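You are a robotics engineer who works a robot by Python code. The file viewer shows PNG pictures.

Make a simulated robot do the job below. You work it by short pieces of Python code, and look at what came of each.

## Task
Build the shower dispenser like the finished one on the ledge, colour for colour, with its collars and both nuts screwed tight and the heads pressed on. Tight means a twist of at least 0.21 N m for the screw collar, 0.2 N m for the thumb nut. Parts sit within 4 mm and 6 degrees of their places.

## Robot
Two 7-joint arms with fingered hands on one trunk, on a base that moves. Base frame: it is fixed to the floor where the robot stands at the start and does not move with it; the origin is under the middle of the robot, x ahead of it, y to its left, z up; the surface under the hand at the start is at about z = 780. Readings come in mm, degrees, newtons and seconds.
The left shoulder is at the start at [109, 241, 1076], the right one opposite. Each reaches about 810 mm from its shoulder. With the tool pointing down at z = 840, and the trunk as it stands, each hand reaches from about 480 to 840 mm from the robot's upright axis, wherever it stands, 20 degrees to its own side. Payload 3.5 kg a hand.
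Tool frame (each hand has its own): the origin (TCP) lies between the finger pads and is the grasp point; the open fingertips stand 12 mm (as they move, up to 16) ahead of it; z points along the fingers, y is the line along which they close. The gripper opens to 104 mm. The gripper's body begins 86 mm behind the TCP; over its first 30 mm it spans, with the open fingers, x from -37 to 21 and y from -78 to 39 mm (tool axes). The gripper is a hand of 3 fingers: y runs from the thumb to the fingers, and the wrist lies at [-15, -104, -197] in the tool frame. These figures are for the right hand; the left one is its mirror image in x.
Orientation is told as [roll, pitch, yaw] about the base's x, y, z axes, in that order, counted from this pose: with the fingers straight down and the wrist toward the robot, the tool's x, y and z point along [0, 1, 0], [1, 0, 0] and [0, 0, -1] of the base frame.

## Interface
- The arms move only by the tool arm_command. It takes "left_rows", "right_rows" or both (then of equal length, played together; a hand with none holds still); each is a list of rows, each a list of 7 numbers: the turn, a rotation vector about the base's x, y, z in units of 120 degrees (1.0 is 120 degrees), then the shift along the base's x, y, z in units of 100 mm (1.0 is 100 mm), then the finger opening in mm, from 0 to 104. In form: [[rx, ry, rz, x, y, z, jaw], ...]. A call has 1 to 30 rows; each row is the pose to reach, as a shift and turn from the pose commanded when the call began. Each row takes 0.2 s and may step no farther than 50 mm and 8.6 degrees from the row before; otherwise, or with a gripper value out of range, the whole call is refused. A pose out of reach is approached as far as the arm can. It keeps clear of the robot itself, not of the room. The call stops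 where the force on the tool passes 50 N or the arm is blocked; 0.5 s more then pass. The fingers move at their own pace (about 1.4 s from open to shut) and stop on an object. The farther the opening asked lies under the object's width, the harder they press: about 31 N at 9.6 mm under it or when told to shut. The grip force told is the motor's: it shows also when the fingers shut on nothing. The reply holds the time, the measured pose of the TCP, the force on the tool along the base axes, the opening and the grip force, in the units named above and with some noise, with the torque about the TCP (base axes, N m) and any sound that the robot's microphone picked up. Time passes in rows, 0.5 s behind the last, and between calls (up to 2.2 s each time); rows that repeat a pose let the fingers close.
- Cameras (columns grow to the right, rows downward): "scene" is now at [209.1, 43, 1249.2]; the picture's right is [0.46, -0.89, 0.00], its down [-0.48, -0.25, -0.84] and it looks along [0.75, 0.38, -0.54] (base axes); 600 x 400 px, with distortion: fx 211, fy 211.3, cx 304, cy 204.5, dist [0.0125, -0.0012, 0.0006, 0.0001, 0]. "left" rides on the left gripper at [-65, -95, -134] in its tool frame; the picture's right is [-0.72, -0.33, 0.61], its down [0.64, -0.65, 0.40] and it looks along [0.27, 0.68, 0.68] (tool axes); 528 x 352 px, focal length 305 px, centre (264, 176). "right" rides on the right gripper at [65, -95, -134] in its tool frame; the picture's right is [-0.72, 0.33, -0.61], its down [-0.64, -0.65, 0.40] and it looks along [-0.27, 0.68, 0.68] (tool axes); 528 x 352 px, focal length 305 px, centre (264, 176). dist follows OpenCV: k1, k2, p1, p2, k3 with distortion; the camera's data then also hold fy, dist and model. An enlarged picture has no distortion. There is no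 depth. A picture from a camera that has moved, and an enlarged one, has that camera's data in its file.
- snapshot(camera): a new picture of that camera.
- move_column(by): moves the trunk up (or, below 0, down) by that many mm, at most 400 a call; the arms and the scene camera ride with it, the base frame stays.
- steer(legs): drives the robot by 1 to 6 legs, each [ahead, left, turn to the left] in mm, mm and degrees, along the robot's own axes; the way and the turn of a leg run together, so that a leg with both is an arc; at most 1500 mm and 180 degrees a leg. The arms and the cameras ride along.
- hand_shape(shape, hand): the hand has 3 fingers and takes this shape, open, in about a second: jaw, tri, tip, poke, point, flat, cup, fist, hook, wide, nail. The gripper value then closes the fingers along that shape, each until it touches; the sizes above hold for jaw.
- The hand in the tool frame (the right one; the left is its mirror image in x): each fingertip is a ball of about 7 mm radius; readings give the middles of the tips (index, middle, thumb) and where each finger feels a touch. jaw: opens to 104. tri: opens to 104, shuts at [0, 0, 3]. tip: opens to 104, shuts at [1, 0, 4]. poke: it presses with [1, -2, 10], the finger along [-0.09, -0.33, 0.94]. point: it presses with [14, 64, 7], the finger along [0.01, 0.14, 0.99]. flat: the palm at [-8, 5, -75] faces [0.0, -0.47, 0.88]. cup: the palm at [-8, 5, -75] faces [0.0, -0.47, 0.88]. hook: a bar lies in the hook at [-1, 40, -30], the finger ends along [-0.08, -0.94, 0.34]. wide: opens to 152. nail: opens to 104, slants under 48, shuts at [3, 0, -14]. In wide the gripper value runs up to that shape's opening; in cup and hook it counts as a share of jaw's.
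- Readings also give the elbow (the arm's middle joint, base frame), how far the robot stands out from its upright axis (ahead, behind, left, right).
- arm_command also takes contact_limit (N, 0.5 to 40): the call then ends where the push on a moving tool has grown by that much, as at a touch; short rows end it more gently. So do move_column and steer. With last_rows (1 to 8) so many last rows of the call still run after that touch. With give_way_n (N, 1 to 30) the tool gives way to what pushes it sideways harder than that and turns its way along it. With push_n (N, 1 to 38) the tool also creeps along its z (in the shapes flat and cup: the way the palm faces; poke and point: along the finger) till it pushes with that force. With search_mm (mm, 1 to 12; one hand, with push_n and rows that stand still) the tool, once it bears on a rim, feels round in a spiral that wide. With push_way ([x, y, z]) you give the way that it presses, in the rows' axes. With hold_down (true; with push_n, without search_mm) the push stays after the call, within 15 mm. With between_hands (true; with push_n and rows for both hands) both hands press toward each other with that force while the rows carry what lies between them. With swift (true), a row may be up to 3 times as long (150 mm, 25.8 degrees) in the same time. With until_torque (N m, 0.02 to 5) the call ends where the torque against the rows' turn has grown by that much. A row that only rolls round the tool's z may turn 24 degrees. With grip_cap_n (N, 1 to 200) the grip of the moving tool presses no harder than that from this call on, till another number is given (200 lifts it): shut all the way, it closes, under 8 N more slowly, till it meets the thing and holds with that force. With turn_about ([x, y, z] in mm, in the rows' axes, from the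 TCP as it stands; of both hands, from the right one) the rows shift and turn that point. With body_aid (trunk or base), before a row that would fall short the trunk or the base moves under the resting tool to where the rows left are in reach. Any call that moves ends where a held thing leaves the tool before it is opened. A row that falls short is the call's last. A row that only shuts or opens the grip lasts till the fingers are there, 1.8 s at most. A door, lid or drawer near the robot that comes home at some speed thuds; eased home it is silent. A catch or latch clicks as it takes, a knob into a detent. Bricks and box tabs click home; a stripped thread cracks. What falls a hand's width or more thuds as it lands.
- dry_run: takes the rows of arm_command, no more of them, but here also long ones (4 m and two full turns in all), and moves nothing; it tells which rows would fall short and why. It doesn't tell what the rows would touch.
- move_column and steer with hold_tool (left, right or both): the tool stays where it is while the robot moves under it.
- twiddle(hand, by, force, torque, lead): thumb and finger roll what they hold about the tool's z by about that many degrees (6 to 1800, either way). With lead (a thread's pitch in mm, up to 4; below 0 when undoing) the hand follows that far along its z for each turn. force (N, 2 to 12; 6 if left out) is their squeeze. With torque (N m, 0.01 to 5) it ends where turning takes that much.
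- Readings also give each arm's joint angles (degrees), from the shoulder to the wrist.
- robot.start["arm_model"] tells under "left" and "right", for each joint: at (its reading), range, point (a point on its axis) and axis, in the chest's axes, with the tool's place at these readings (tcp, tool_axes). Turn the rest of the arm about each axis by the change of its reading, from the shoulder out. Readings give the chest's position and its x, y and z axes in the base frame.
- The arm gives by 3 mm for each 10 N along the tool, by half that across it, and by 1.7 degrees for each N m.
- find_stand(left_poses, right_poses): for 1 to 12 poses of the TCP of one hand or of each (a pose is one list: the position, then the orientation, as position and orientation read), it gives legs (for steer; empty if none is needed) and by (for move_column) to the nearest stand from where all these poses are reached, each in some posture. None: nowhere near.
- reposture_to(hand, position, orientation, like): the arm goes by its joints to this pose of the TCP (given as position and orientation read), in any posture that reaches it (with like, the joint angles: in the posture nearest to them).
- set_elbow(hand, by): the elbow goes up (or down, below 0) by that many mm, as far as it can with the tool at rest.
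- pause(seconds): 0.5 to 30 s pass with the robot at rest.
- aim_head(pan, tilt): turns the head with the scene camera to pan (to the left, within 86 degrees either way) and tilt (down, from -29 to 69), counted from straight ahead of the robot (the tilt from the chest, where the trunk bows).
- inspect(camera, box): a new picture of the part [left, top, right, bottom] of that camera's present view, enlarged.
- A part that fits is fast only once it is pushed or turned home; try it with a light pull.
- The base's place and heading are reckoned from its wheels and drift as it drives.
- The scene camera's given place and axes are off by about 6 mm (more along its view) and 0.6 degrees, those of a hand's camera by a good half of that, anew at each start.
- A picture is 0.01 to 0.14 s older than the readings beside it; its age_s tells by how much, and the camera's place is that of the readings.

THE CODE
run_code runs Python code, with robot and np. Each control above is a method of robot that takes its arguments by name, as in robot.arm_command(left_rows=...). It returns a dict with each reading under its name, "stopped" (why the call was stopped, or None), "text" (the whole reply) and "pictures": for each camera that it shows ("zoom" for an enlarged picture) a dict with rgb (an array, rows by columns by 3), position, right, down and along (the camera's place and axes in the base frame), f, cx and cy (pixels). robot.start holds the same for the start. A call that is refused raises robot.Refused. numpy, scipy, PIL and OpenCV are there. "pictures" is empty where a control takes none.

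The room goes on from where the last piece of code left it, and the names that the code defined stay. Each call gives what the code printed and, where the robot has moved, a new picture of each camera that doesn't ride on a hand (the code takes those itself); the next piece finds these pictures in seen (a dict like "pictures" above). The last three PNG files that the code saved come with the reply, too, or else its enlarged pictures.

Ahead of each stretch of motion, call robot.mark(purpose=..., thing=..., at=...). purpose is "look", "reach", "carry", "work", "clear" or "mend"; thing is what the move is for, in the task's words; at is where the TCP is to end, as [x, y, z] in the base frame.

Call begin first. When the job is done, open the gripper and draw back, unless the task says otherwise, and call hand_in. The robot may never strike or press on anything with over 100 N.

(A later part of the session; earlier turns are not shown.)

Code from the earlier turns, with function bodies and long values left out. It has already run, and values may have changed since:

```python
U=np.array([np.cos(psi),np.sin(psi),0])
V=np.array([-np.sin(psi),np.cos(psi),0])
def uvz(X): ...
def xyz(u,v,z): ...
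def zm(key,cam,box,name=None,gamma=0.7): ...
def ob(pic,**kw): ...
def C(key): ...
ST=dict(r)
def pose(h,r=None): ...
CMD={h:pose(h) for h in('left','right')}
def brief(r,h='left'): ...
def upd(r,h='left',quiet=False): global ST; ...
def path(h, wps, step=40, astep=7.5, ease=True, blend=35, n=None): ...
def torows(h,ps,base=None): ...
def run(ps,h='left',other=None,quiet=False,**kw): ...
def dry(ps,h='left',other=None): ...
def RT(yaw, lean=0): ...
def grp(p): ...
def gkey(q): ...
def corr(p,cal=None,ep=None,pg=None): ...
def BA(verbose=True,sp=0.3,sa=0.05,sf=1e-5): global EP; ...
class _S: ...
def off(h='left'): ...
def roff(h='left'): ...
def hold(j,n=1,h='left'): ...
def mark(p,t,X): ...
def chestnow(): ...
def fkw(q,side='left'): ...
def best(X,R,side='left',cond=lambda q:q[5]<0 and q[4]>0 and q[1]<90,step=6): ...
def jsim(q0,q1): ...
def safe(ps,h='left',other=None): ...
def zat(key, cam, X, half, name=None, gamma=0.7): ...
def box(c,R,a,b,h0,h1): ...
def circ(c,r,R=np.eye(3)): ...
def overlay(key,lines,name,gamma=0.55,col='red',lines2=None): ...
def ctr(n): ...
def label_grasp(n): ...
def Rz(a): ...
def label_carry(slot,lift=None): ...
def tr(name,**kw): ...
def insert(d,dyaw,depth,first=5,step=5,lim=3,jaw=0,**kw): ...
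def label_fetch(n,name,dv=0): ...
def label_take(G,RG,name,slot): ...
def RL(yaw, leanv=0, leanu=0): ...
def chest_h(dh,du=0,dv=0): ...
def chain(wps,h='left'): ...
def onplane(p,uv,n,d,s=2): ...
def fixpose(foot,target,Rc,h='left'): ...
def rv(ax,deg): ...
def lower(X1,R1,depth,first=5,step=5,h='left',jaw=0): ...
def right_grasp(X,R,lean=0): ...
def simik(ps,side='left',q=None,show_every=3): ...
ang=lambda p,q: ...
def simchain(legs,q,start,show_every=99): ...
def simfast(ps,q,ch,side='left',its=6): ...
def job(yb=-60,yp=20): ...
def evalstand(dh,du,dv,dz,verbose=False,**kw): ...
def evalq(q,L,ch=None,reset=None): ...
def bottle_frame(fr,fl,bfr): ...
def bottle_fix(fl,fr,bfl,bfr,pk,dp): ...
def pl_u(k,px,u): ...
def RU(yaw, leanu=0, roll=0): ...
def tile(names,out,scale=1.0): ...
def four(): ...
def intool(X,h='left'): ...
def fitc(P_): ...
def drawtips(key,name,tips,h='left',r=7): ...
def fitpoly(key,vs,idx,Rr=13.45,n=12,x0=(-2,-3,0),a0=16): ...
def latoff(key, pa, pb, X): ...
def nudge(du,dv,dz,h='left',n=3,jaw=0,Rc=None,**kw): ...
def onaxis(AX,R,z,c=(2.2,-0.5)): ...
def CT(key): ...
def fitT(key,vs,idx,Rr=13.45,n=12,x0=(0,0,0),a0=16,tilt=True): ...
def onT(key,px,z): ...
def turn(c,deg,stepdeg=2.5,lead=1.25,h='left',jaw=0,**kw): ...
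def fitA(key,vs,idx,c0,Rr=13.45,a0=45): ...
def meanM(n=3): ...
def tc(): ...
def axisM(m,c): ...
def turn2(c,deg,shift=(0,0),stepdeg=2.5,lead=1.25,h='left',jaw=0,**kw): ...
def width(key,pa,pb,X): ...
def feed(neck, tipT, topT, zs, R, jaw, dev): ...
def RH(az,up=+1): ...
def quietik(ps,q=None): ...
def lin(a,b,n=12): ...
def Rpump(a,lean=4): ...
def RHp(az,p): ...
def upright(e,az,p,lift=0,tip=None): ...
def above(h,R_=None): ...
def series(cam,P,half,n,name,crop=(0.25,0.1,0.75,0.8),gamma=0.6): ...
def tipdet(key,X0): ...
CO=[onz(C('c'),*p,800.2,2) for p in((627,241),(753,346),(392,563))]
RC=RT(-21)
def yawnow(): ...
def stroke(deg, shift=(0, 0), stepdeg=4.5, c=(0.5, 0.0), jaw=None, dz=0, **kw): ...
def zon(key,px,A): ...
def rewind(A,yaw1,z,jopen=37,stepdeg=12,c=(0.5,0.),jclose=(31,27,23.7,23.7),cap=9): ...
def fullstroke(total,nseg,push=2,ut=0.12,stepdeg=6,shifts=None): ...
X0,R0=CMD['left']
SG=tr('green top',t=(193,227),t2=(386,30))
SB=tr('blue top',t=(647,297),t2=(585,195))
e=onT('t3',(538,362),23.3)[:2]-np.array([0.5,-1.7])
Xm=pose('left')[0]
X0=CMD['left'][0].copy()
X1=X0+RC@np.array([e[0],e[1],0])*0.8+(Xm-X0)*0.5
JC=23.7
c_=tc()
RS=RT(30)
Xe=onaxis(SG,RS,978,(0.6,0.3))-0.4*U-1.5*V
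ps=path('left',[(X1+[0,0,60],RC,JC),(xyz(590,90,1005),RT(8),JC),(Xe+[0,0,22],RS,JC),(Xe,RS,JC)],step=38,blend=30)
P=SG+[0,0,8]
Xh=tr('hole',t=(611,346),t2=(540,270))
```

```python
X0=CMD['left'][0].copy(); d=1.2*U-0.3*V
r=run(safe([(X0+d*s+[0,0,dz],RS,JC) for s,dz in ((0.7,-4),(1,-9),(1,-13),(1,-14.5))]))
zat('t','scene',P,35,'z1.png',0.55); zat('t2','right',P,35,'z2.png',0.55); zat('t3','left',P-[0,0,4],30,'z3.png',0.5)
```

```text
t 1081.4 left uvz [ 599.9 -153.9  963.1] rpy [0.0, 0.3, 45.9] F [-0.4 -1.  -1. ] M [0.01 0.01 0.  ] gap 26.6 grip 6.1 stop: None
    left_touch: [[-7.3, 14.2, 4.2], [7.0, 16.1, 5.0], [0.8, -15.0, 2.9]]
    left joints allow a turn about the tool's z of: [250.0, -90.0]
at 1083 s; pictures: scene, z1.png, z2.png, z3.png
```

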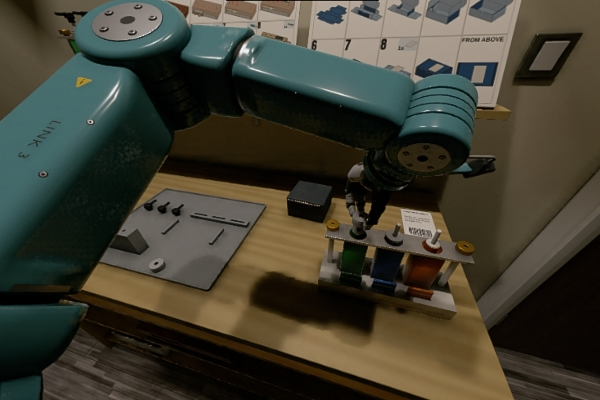

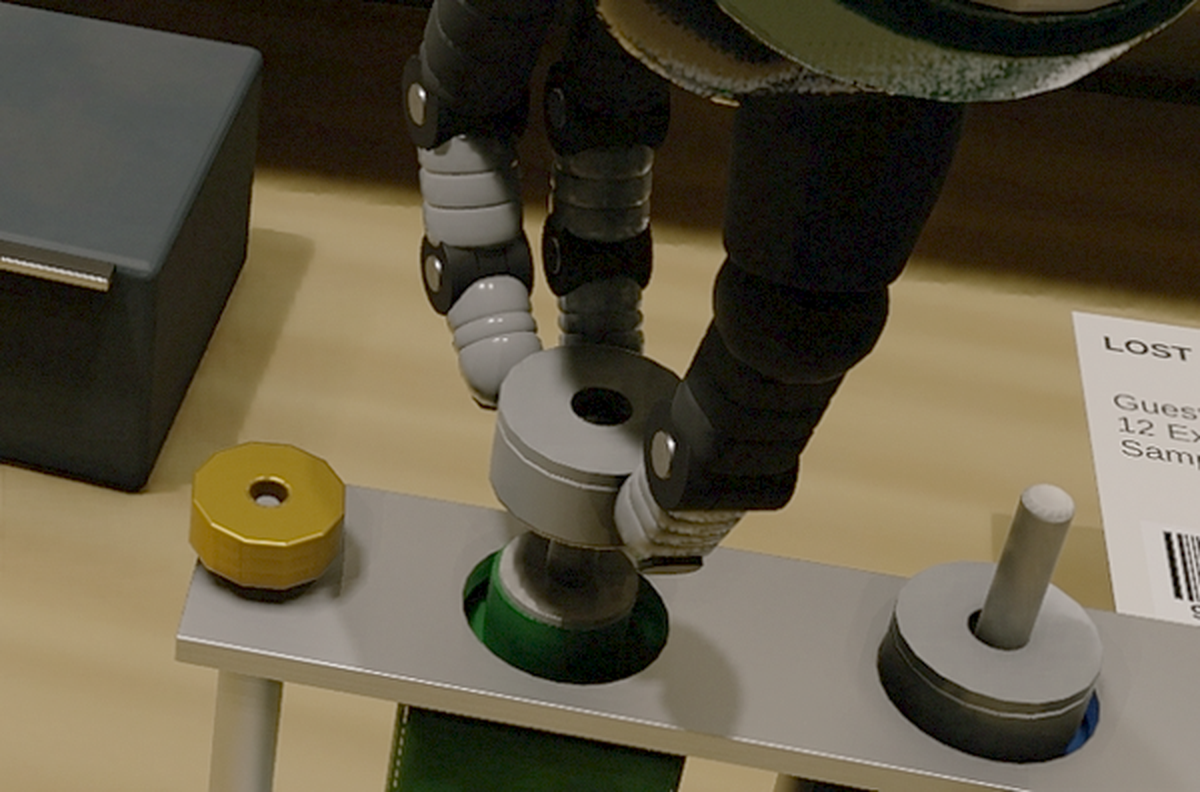

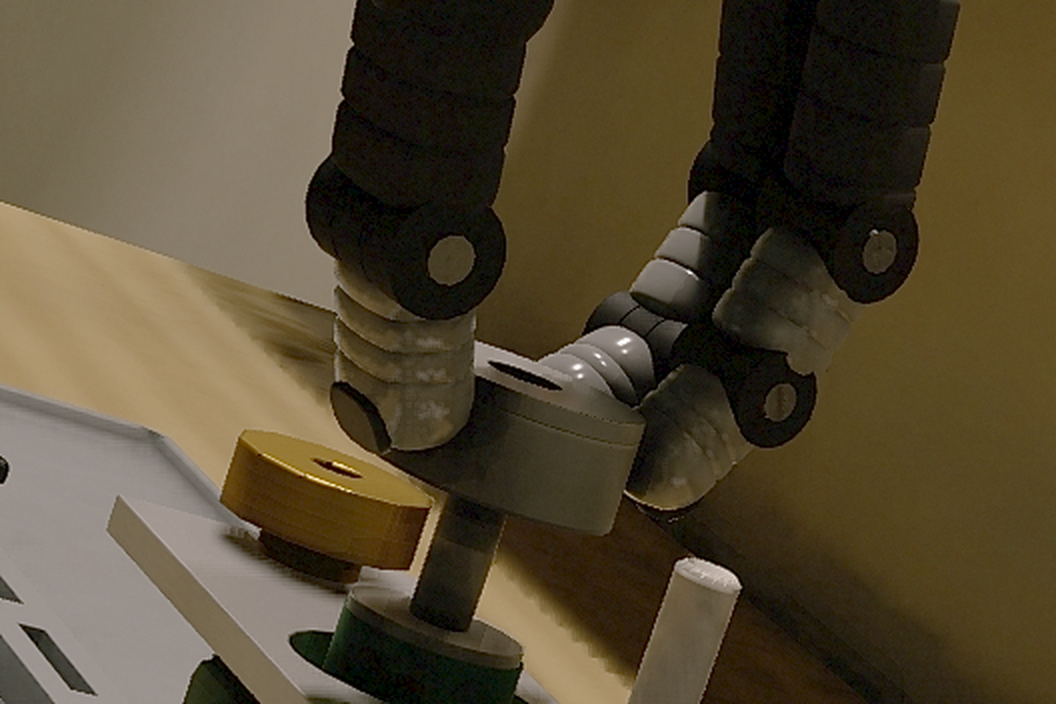

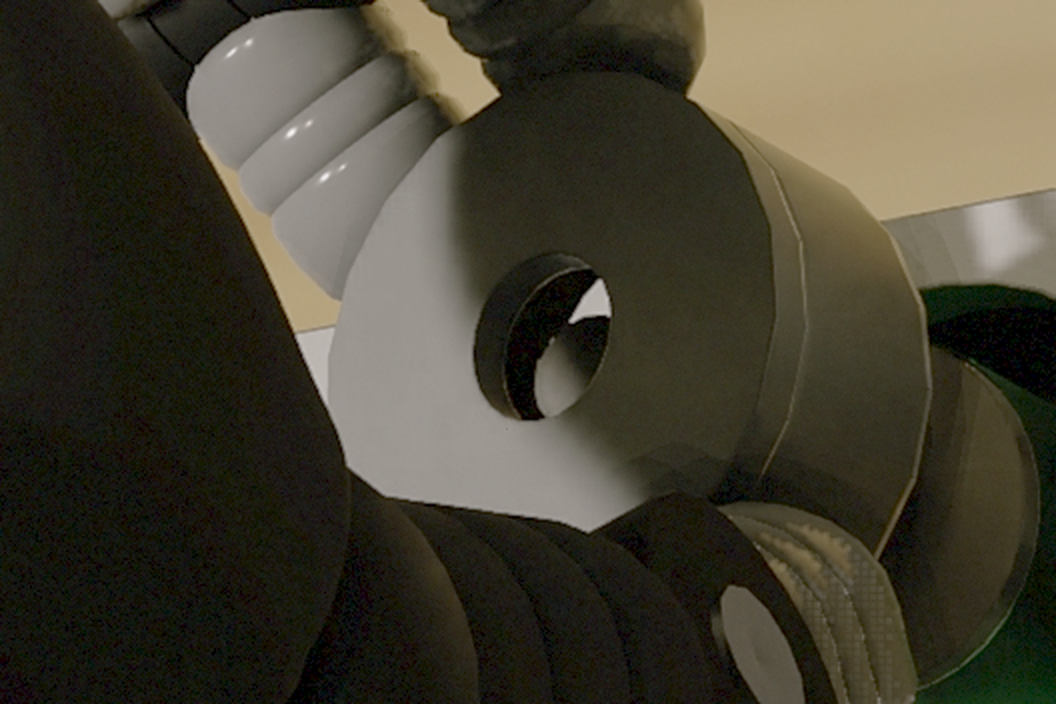

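```python
Xh=tr('hole',t=(602,405),t2=(525,375)); d=SG-Xh; print('stem top - hole',uvz(d).round(1)); d[2]=0
assert np.linalg.norm(d)<2
X0=CMD['left'][0].copy(); d=d*0.7
r=run(safe([(np.r_[(X0+d)[:2],z],RS,JC) for z in (962,959.5,957,953,949,945.5,943,940.5,938.5,936.5,935)]),contact_limit=2.2); print(ST['left_fingertips'])
P=SG+[0,0,-22]
zat('t','scene',P,35,'z1.png',0.55); zat('t2','right',P,35,'z2.png',0.55); zat('t3','left',P,35,'z3.png',0.55)
```

```text
hole [ 599.43 -152.77  964.16] [0.3, 0.3]
stem top - hole [-0.6  0.4 -5.3]
t 1087.6 left uvz [ 598.9 -153.9  938.2] rpy [0.0, 0.2, 45.9] F [0.4 0.6 0.5] M [-0.02 -0.    0.01] gap 26.9 grip 7.4 stop: stopped in row 11 (left hand): the force on the tool changed by as much as was asked; the commanded pose now lies on the row's line, as far along as the tool got
    left_touch: [[-6.2, 14.7, 4.0], [7.6, 14.9, 4.1], [0.4, -15.2, 2.8]]
    left joints allow a turn about the tool's z of: [250.0, -90.0]
    stopped in row 11 (left hand): the force on the tool changed by as much as was asked; the commanded pose now lies on the row's line, as far along as the tool got
[[-8.6, 20.6, 4.0], [9.2, 20.0, 3.9], [-0.6, -20.3, 2.7]]
at 1089 s; pictures: scene, z1.png, z2.png, z3.png
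```

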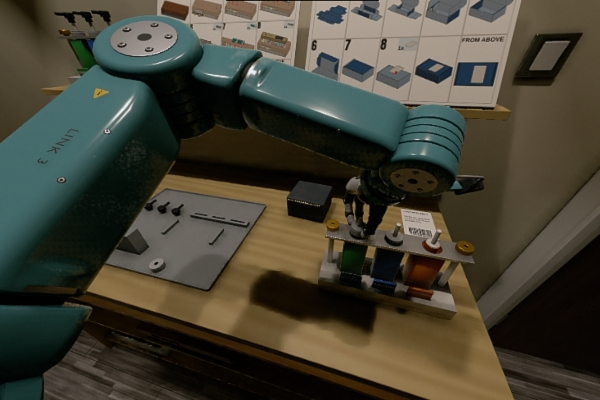

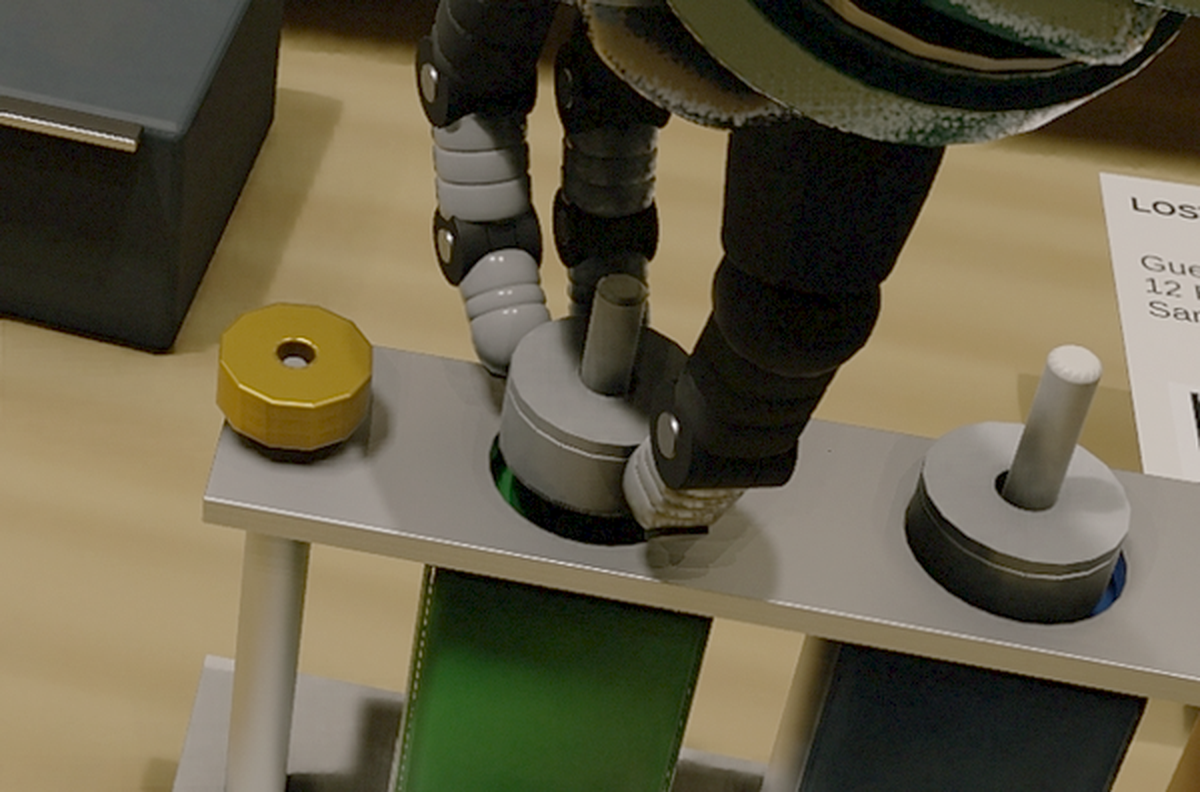

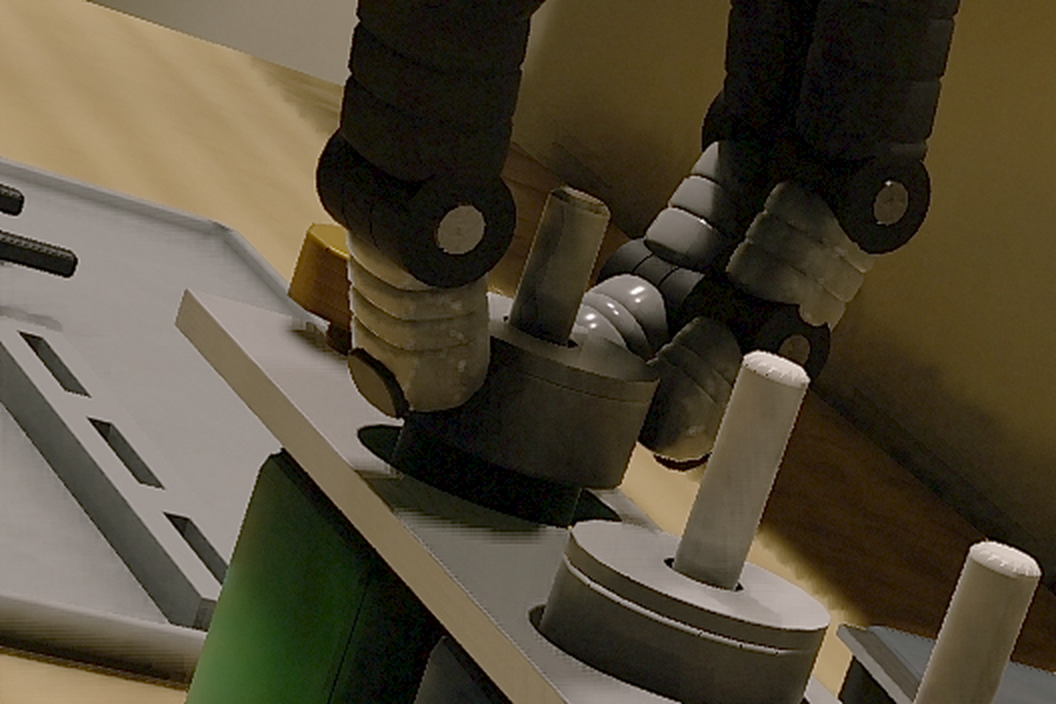

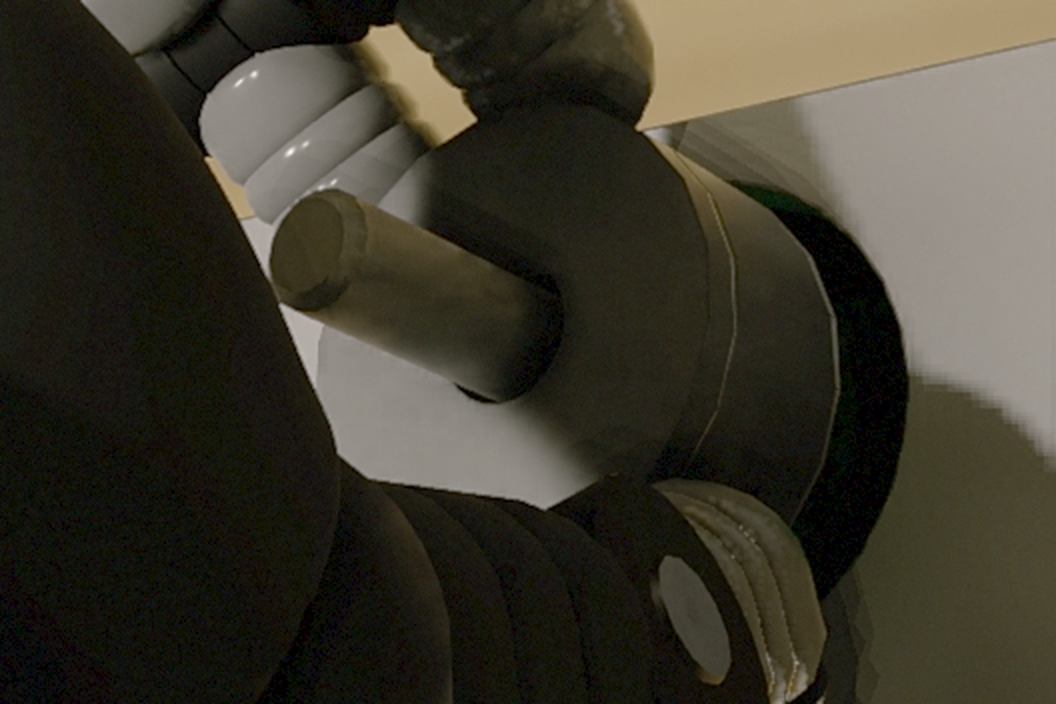

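```python
print('collar top',zon('t2',(540,330),SG))
mark('work','screw collar',onaxis(SG,RS,932,(0.6,0.3)))
r=stroke(60,(0,0),stepdeg=5,push_n=2.5,until_torque=0.12)
zat('t2','right',P,35,'z2.png',0.55)
if not r['stopped'] and np.hypot(*r['left_force'][:2])<3 and r['left_position'][2]>933:
    r=stroke(110,(0,0),stepdeg=5.5,push_n=2,until_torque=0.12)
print(ST['left_fingertips'])
zat('t','scene',P,35,'z1.png',0.55); zat('t3','left',P,35,'z3.png',0.55)
```

```text
collar top 940.4347230458288
t 1092.2 left uvz [ 599.4 -154.1  934.2] rpy [0.3, -0.3, -14.6] F [-0.1  0.3  2.9] M [0.03 0.   0.04] gap 26.5 grip 8.4 stop: None
    left_touch: [[-6.0, 14.5, 3.5], [6.8, 16.0, 2.8], [0.3, -15.2, 3.0]]
    left joints allow a turn about the tool's z of: [200.0, -150.0]
t 1097.4 left uvz [ 599.3 -153.4  934.2] rpy [-0.1, 0.0, -124.1] F [1.8 0.7 2.7] M [ 0.02 -0.06  0.02] gap 26.4 grip 8.5 stop: None
    left_touch: [[-4.4, 16.0, 4.0], [6.8, 16.1, 3.6], [-0.6, -15.2, 3.2]]
    left joints allow a turn about the tool's z of: [90.0, -260.0]
[[-8.6, 20.6, 4.0], [9.5, 20.2, 3.3], [-0.4, -20.0, 2.7]]
at 1098 s; pictures: scene, z2.png, z1.png, z3.png
```

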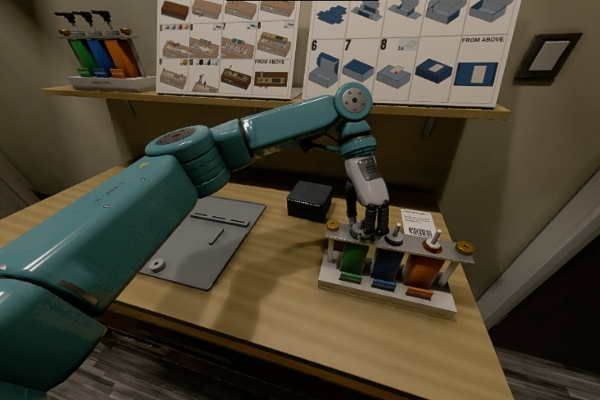

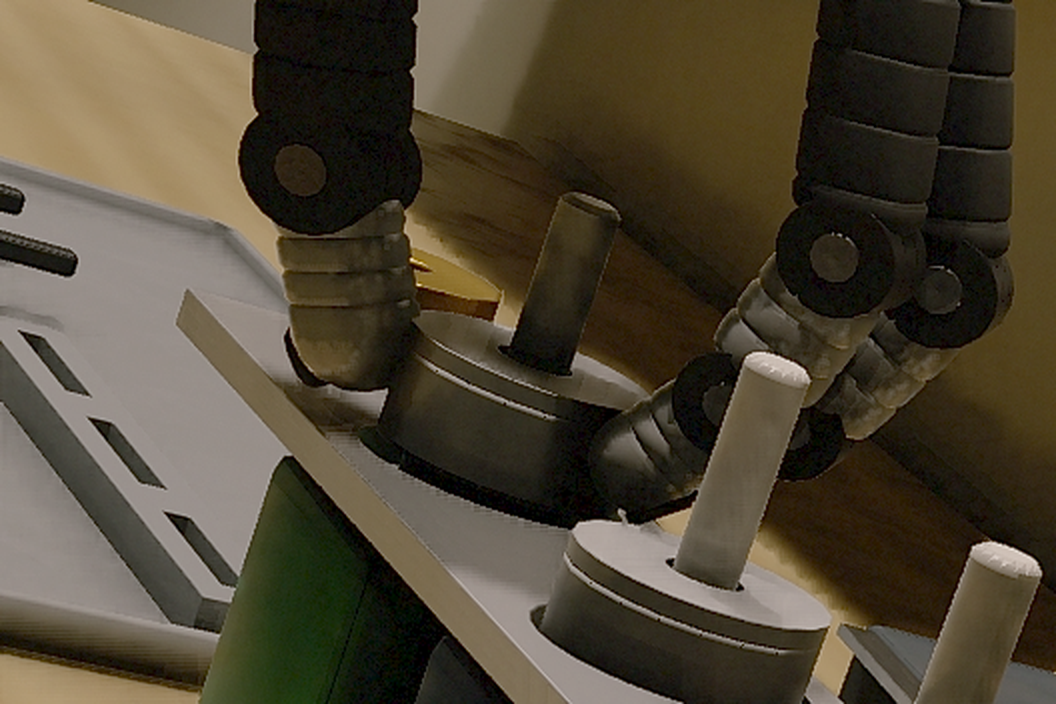

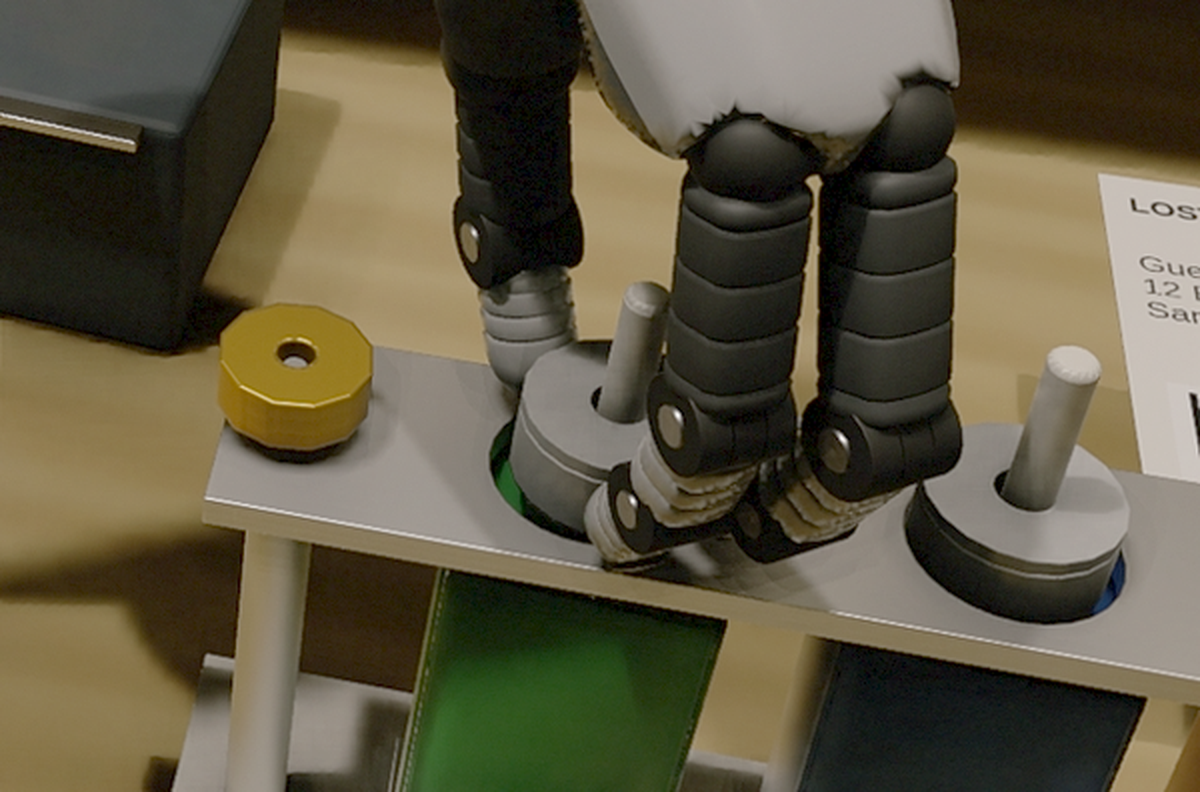

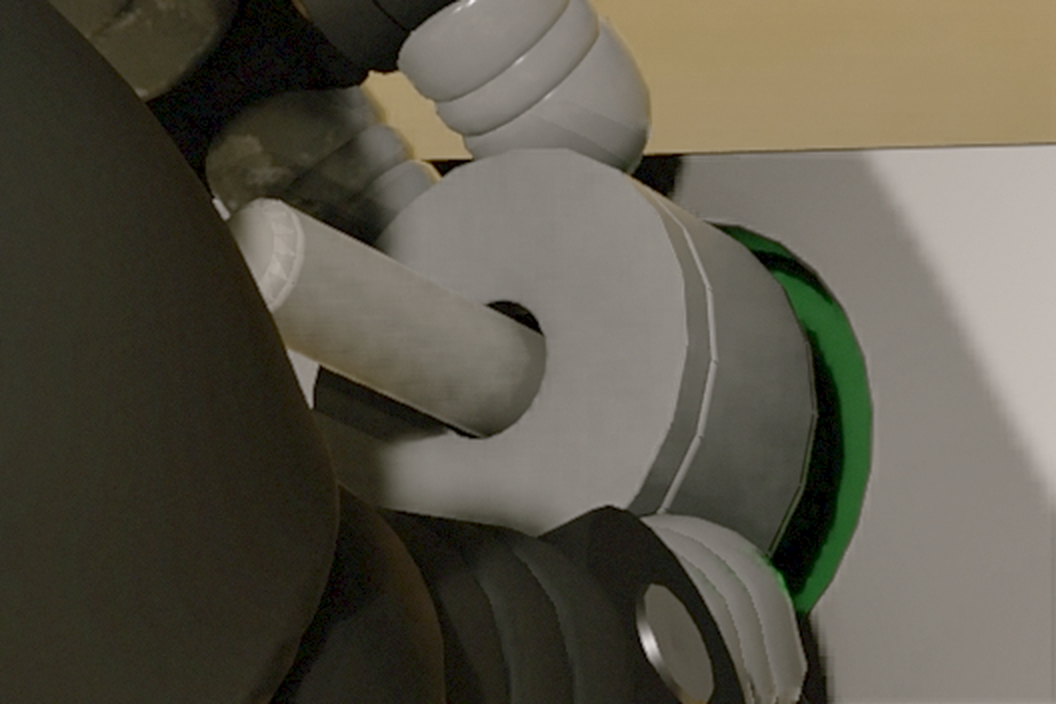

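```python
def rewind(A,yaw1,z,jopen=37,stepdeg=8.3,c=(0.5,0.5),jclose=(31,27,23.7),lift=0):
    Xc,Rcm=CMD['left']; A0=Xc+Rcm@np.array([c[0],c[1],0.]); y0=np.degrees(np.arctan2(uvz(Rcm[:,1])[1],uvz(Rcm[:,1])[0]))
    if y0>100: y0-=360
    A1=np.r_[A[:2],z]; n=int(np.ceil(abs(yaw1-y0)/stepdeg+1.1)); w=np.ones(n); w[0]=0.45; w[-1]=0.45; ss=np.cumsum(w)/w.sum()
    ps=[(Xc,Rcm,jopen)]
    for s in ss:
        R_=RT(y0+(yaw1-y0)*s); up=lift*min(1,s/0.1,max(0,(0.95-s)/0.25))
        ps.append((A0+(A1-A0)*s-R_@np.array([c[0],c[1],0.])+[0,0,up],R_,jopen))
    ps+=[(ps[-1][0],ps[-1][1],j) for j in jclose]
    return ps
def cycle(A,z,yaw1=35,deg=175,lift=4,ut=0.1,shift=(0,0),**kw):
    r=run(safe(rewind(A,yaw1,z,lift=lift)),grip_cap_n=9,quiet=True); c_=tc(); print('grip',ST['left_gripper_force'],uvz(pose('left')[0]).round(1),uvz(ST['left_force']).round(1))
    if c_ is None or np.hypot(*r['left_force'][:2])>3: return False
    r=stroke(deg,shift,stepdeg=6,c=(0.5,0.5),dz=-1.0,until_torque=ut,**kw)
    return not r['stopped'] and np.hypot(*r['left_force'][:2])<4
AXG=xyz(599.0,-152.8,934)
print('collar top',zon('t',(617,402),SG))
ok=cycle(AXG,934.8); print(ok)
zat('t','scene',P,35,'z1.png',0.55)
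if ok:
    ok=cycle(AXG,934.0); print(ok)
    zat('t1','scene',P,35,'z2.png',0.55); zat('t3','left',P,35,'z3.png',0.55)
```

```text
collar top 936.3883755535983
touch centre [ 0.4  1.  15.5]
grip 8.1 [ 598.6 -153.9  935.2] [ 0.5  0.6 -0.3]
t 1114.5 left uvz [ 598.8 -152.3  934. ] rpy [-0.4, 0.0, -123.8] F [-0.1  0.1  0.6] M [ 0.02 -0.08 -0.01] gap 25.7 grip 6.7 stop: None
    left_touch: [[-5.7, 14.6, 4.2], [6.5, 15.4, 3.9], [-0.7, -14.9, 3.0]]
    left joints allow a turn about the tool's z of: [90.0, -260.0]
True
touch centre [ 2.8  1.9 16.1]
grip 6.5 [ 599.7 -153.9  933.3] [0.4 1.4 0.3]
t 1129.4 left uvz [ 598.6 -151.7  933.3] rpy [0.1, 0.1, -123.7] F [ 0.7 -0.   0.3] M [ 0.01 -0.01  0.02] gap 26.1 grip 6.0 stop: None
    left_touch: [[-6.1, 13.7, 3.8], [8.1, 15.5, 3.8], [0.3, -15.5, 2.7]]
    left joints allow a turn about the tool's z of: [90.0, -260.0]
True
at 1130 s; pictures: scene, z1.png, z2.png, z3.png
```

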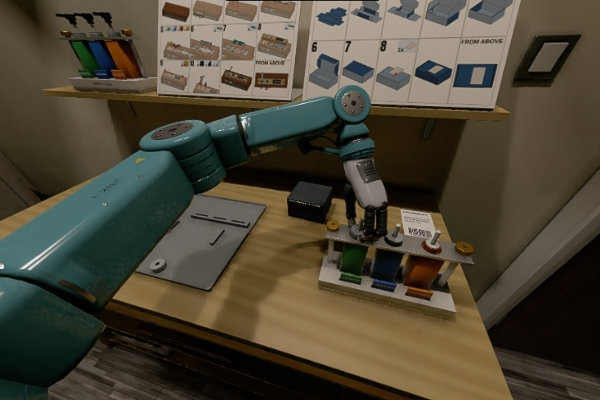

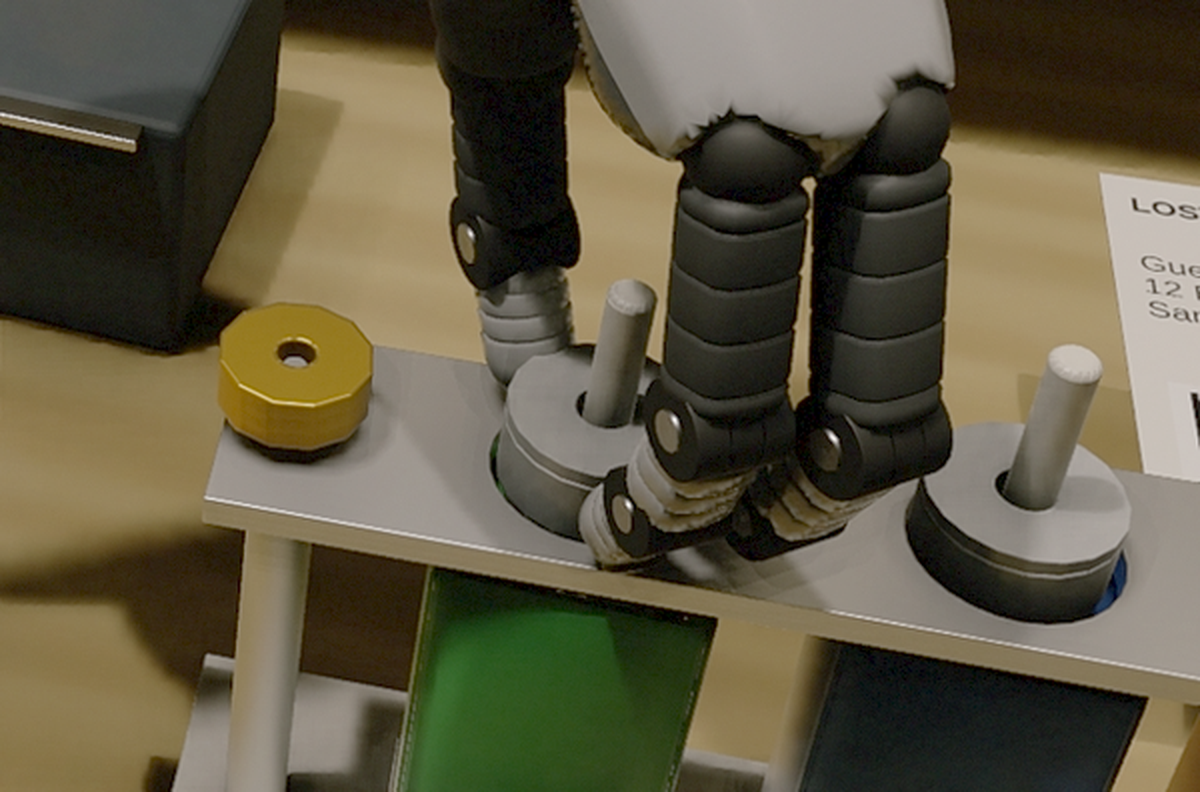

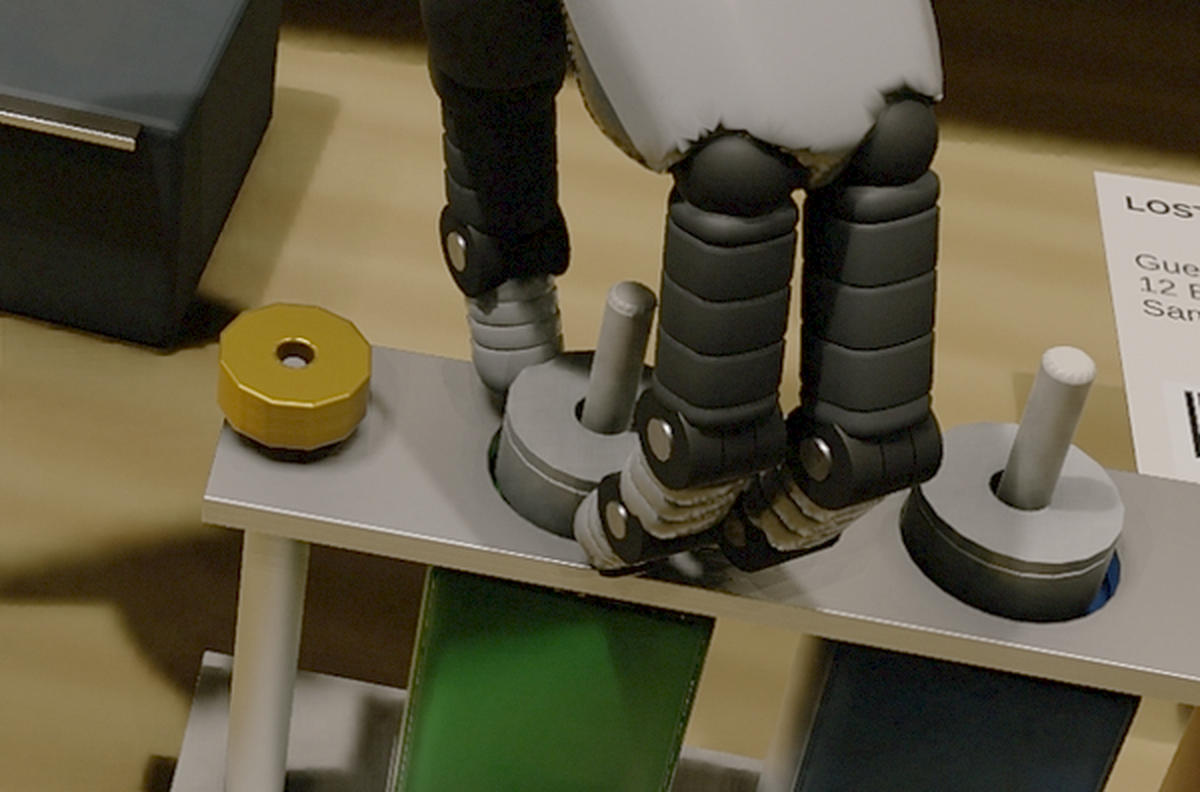

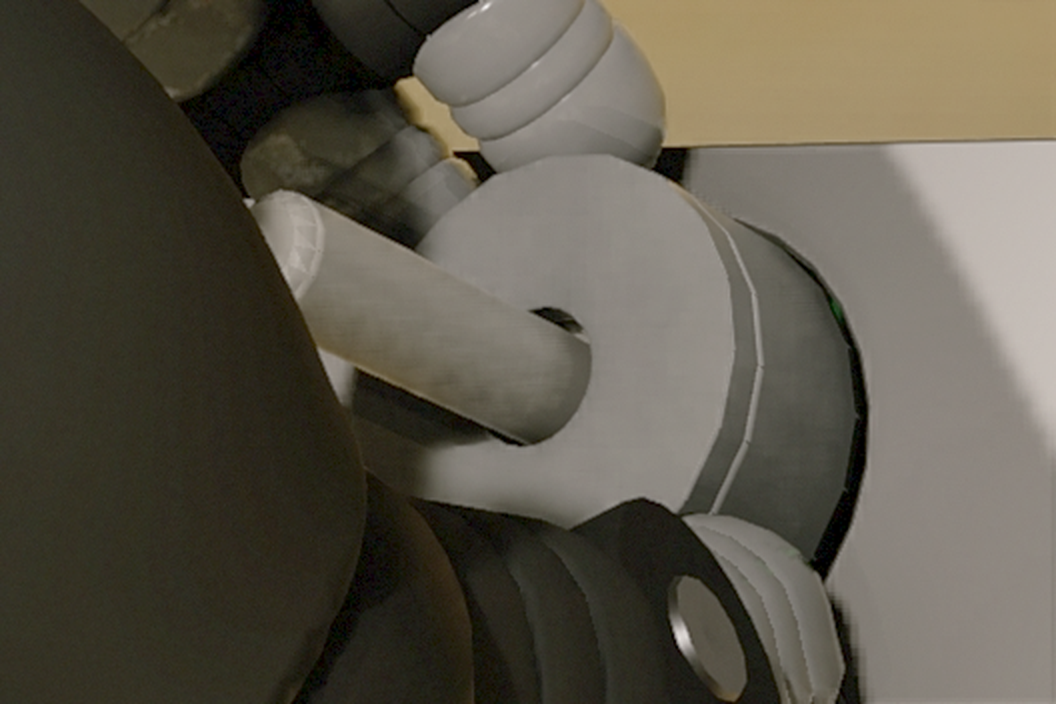

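```python
print('collar top',zon('t1',(603,413),SG))
ok=cycle(AXG,933.2,ut=0.09); print(ok)
zat('t','scene',P,35,'z1.png',0.55); zat('t3','left',P,35,'z3.png',0.55)
```

```text
collar top 933.1024645141827
touch centre [-0.1  2.3 15.9]
grip 8.1 [ 597.7 -153.9  933.1] [-0.8  0.7  0.1]
t 1146.5 left uvz [ 598.8 -152.5  932.9] rpy [0.0, 0.1, -123.7] F [ 2.5 -0.4  0. ] M [ 0.05 -0.04  0.09] gap 26.2 grip 8.3 stop: None
    left_touch: [[-7.0, 15.9, 4.3], [7.1, 16.3, 3.8], [0.5, -14.8, 3.8]]
    left joints allow a turn about the tool's z of: [90.0, -260.0]
True
at 1147 s; pictures: scene, z1.png, z3.png
```

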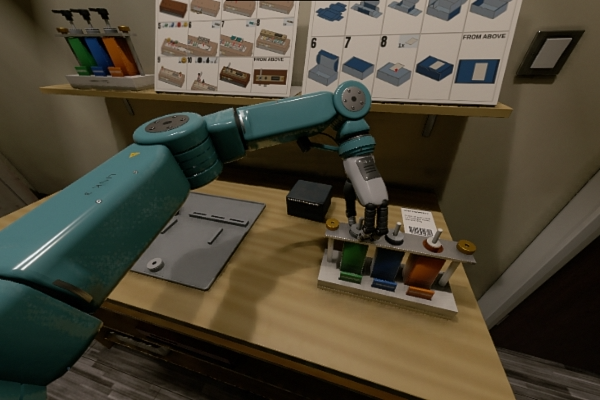

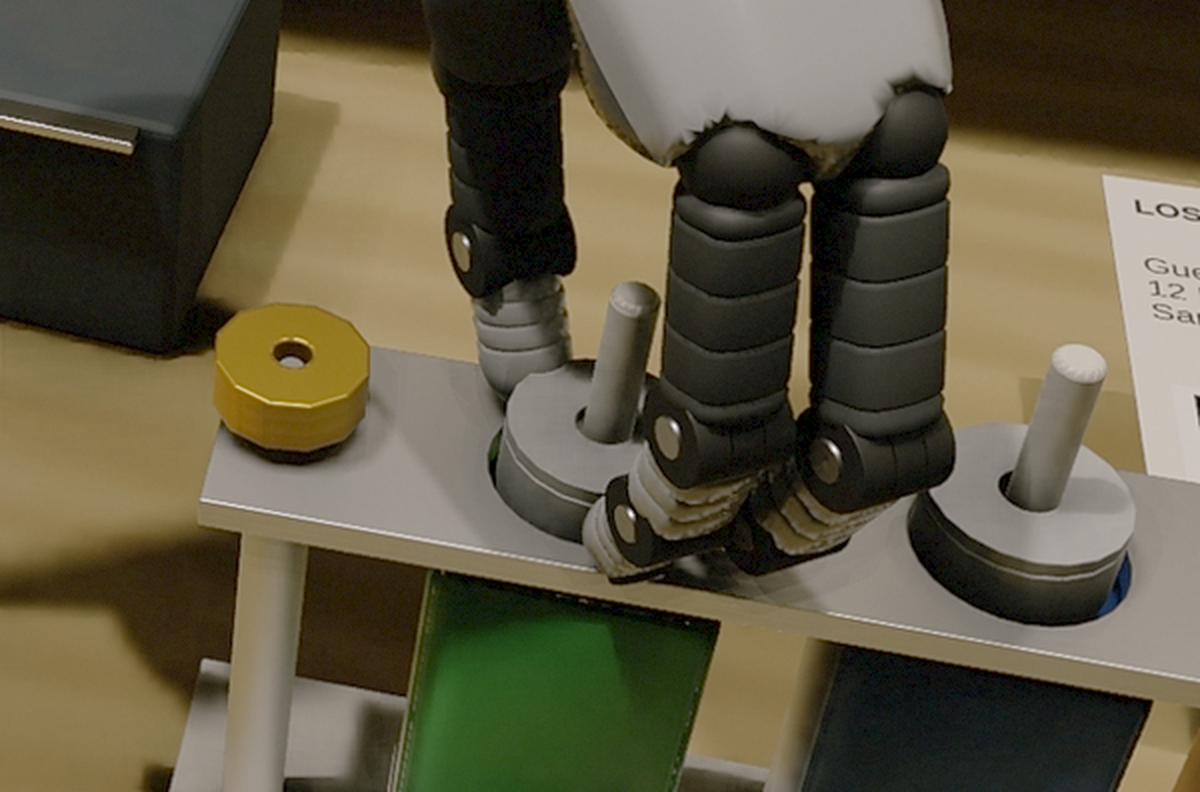

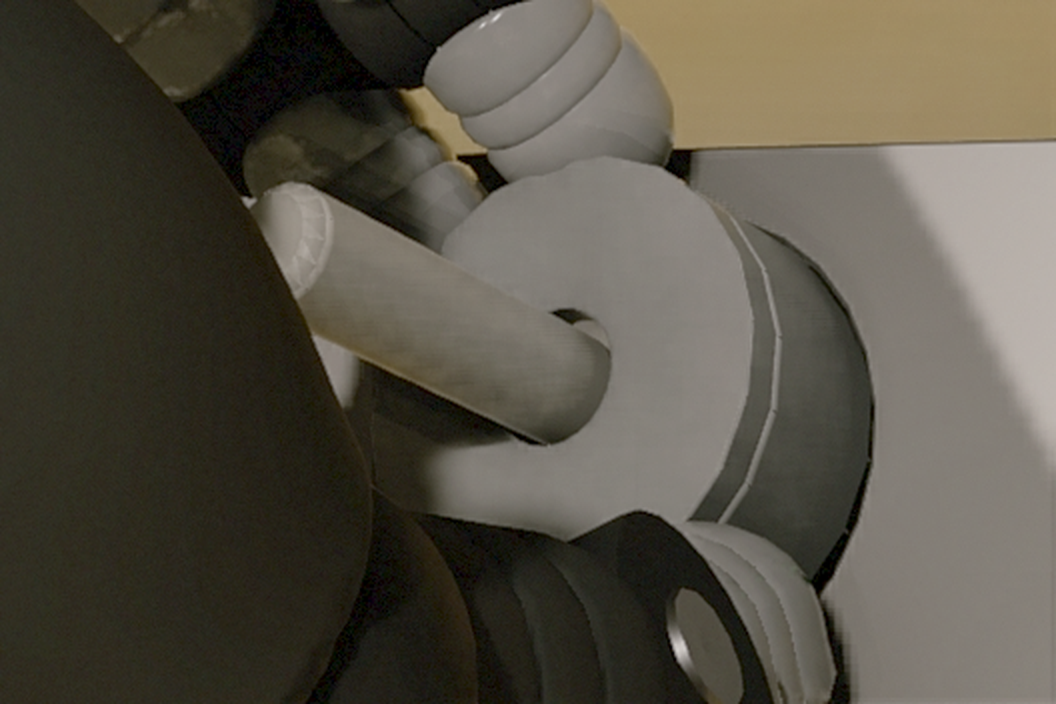

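```python
print('collar top',zon('t',(605,423),SG))
AXG=xyz(599.4,-152.6,934)
r=run(safe(rewind(AXG,20,932.5,lift=4,jclose=(31,27,23.7,20,16.5,16.5))),grip_cap_n=20); c_=tc(); JC=16.5
cc=(0.6,1.3)
if c_ is not None and np.hypot(*r['left_force'][:2])<3:
    r=stroke(45,(0,0),stepdeg=3,c=cc,dz=-0.2,until_torque=0.2); print(ST['left_fingertips']); m=meanM(2); axisM(m,cc); tc()
zat('t2','right',P,35,'z2.png',0.55); zat('t3','left',P,35,'z3.png',0.55)
```

```text
collar top 931.2696728435291
t 1156.8 left uvz [ 598.3 -153.8  932. ] rpy [-0.4, 0.1, 36.0] F [-0.3 -0.6 -0.2] M [ 0.03 -0.02 -0.01] gap 26.6 grip 19.8 stop: None
    left_mean force: [0.0, 0.14, -0.12]
    left_touch: [[-6.8, 14.5, 3.2], [7.8, 16.9, 2.8], [0.0, -13.0, 1.5]]
    right_mean force: [0.04, 0.09, 0.03]
    left joints allow a turn about the tool's z of: [250.0, -100.0]
touch centre [ 2.7  2.3 15.5]
t 1160.2 left uvz [ 598.8 -152.1  932. ] rpy [0.2, 0.2, -8.7] F [-0.1  1.3  0.4] M [ 0.02 -0.04  0.15] gap 26.0 grip 20.4 stop: None
    left_touch: [[-6.6, 15.8, 4.3], [6.9, 16.9, 2.8], [0.6, -12.9, 2.1]]
    left joints allow a turn about the tool's z of: [200.0, -140.0]
[[-9.4, 20.2, 3.2], [10.3, 19.6, 2.6], [-1.4, -18.3, 1.3]]
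M,F [ 0.   -0.02  0.13 -0.62 -0.34 -0.15] [0.12 0.14]
axis torque 0.130 F tool [-0.6 -0.4  0. ]
touch centre [ 2.3  2.8 15.7]
at 1162 s; pictures: scene, z2.png, z3.png
```

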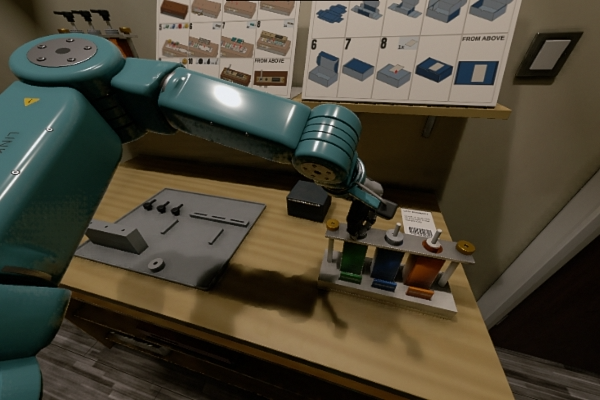

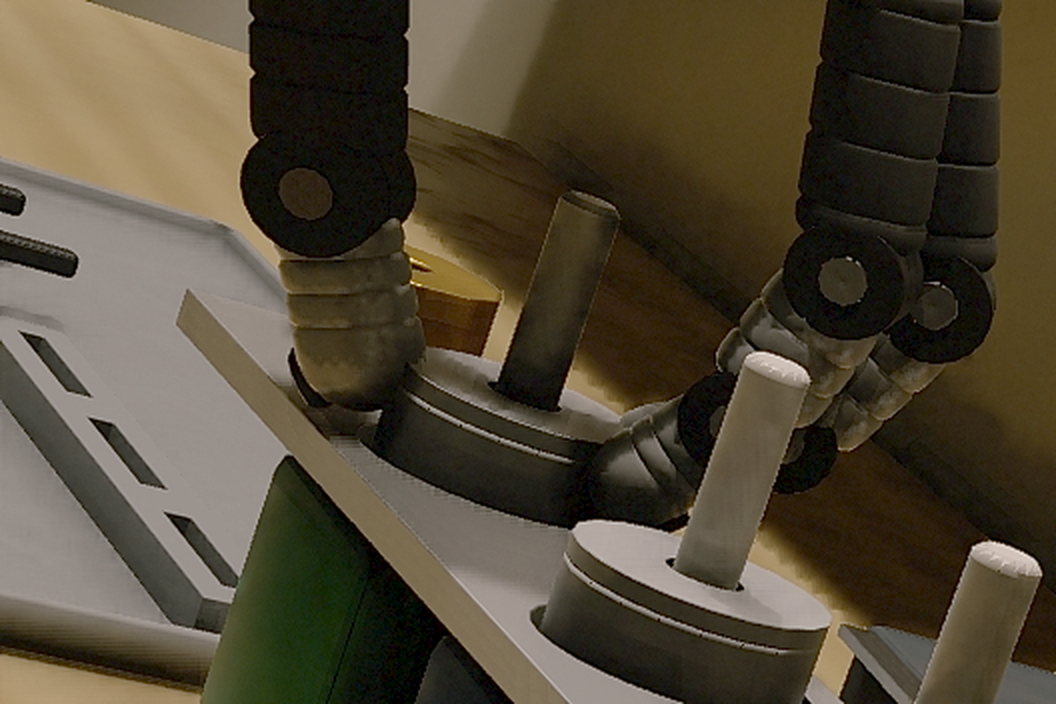

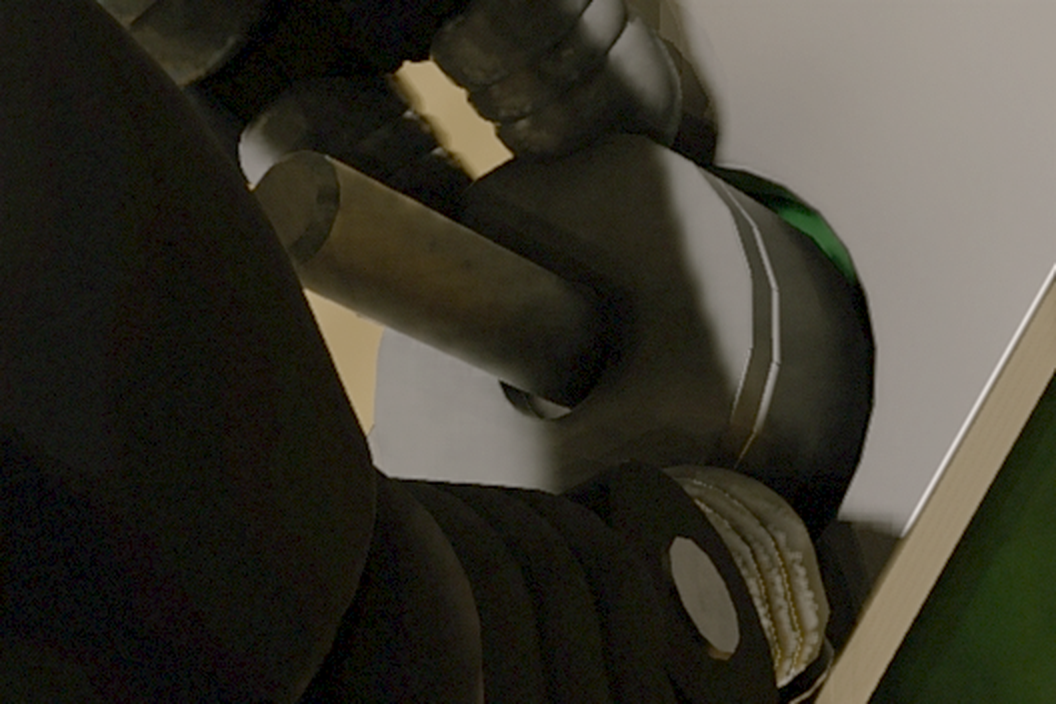

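```python
def tight(deg,ut,dz=0,shift=(0,0),stepdeg=2):
    Xc,Rcm=CMD['left']; A_=Xc+Rcm@np.array([cc[0],cc[1],0.]); n=int(round(deg/stepdeg)); ps=[]; y0=np.degrees(np.arctan2(uvz(Rcm[:,1])[1],uvz(Rcm[:,1])[0]))
    for k in range(1,n+1):
        R_=RT(y0-deg*k/n); f=min(1,k/3); A2=A_+(shift[0]*U+shift[1]*V)*f+np.array([0,0,dz*f])
        ps.append((A2-R_@np.array([cc[0],cc[1],0.]),R_,JC))
    r=run(safe(ps),until_torque=ut); print(ST['left_fingertips']); m=meanM(2); axisM(m,cc); tc(); return m
print(uvz(CMD['left'][0]))
m=tight(26,0.17,dz=-0.9)
zat('t2','right',P,35,'z2.png',0.55)
```

```text
[ 598.69 -152.23  932.3 ]
t 1168.7 left uvz [ 598.4 -152.1  931.8] rpy [-0.2, 0.0, -34.4] F [-2.7 -1.   0.9] M [-0.02 -0.    0.27] gap 25.9 grip 20.4 stop: None
    left_touch: [[-5.1, 15.9, 3.4], [7.5, 16.5, 3.3], [0.2, -13.5, 1.9]]
    left joints allow a turn about the tool's z of: [180.0, -170.0]
[[-7.5, 20.1, 3.6], [8.7, 20.7, 2.6], [-1.4, -18.3, 1.3]]
M,F [ 0.01 -0.03  0.27 -2.3  -0.73  0.5 ] [0.25 0.28]
axis torque 0.267 F tool [-2.2 -0.9  0. ]
touch centre [ 3.7  2.  15.7]
at 1170 s; pictures: scene, z2.png
```

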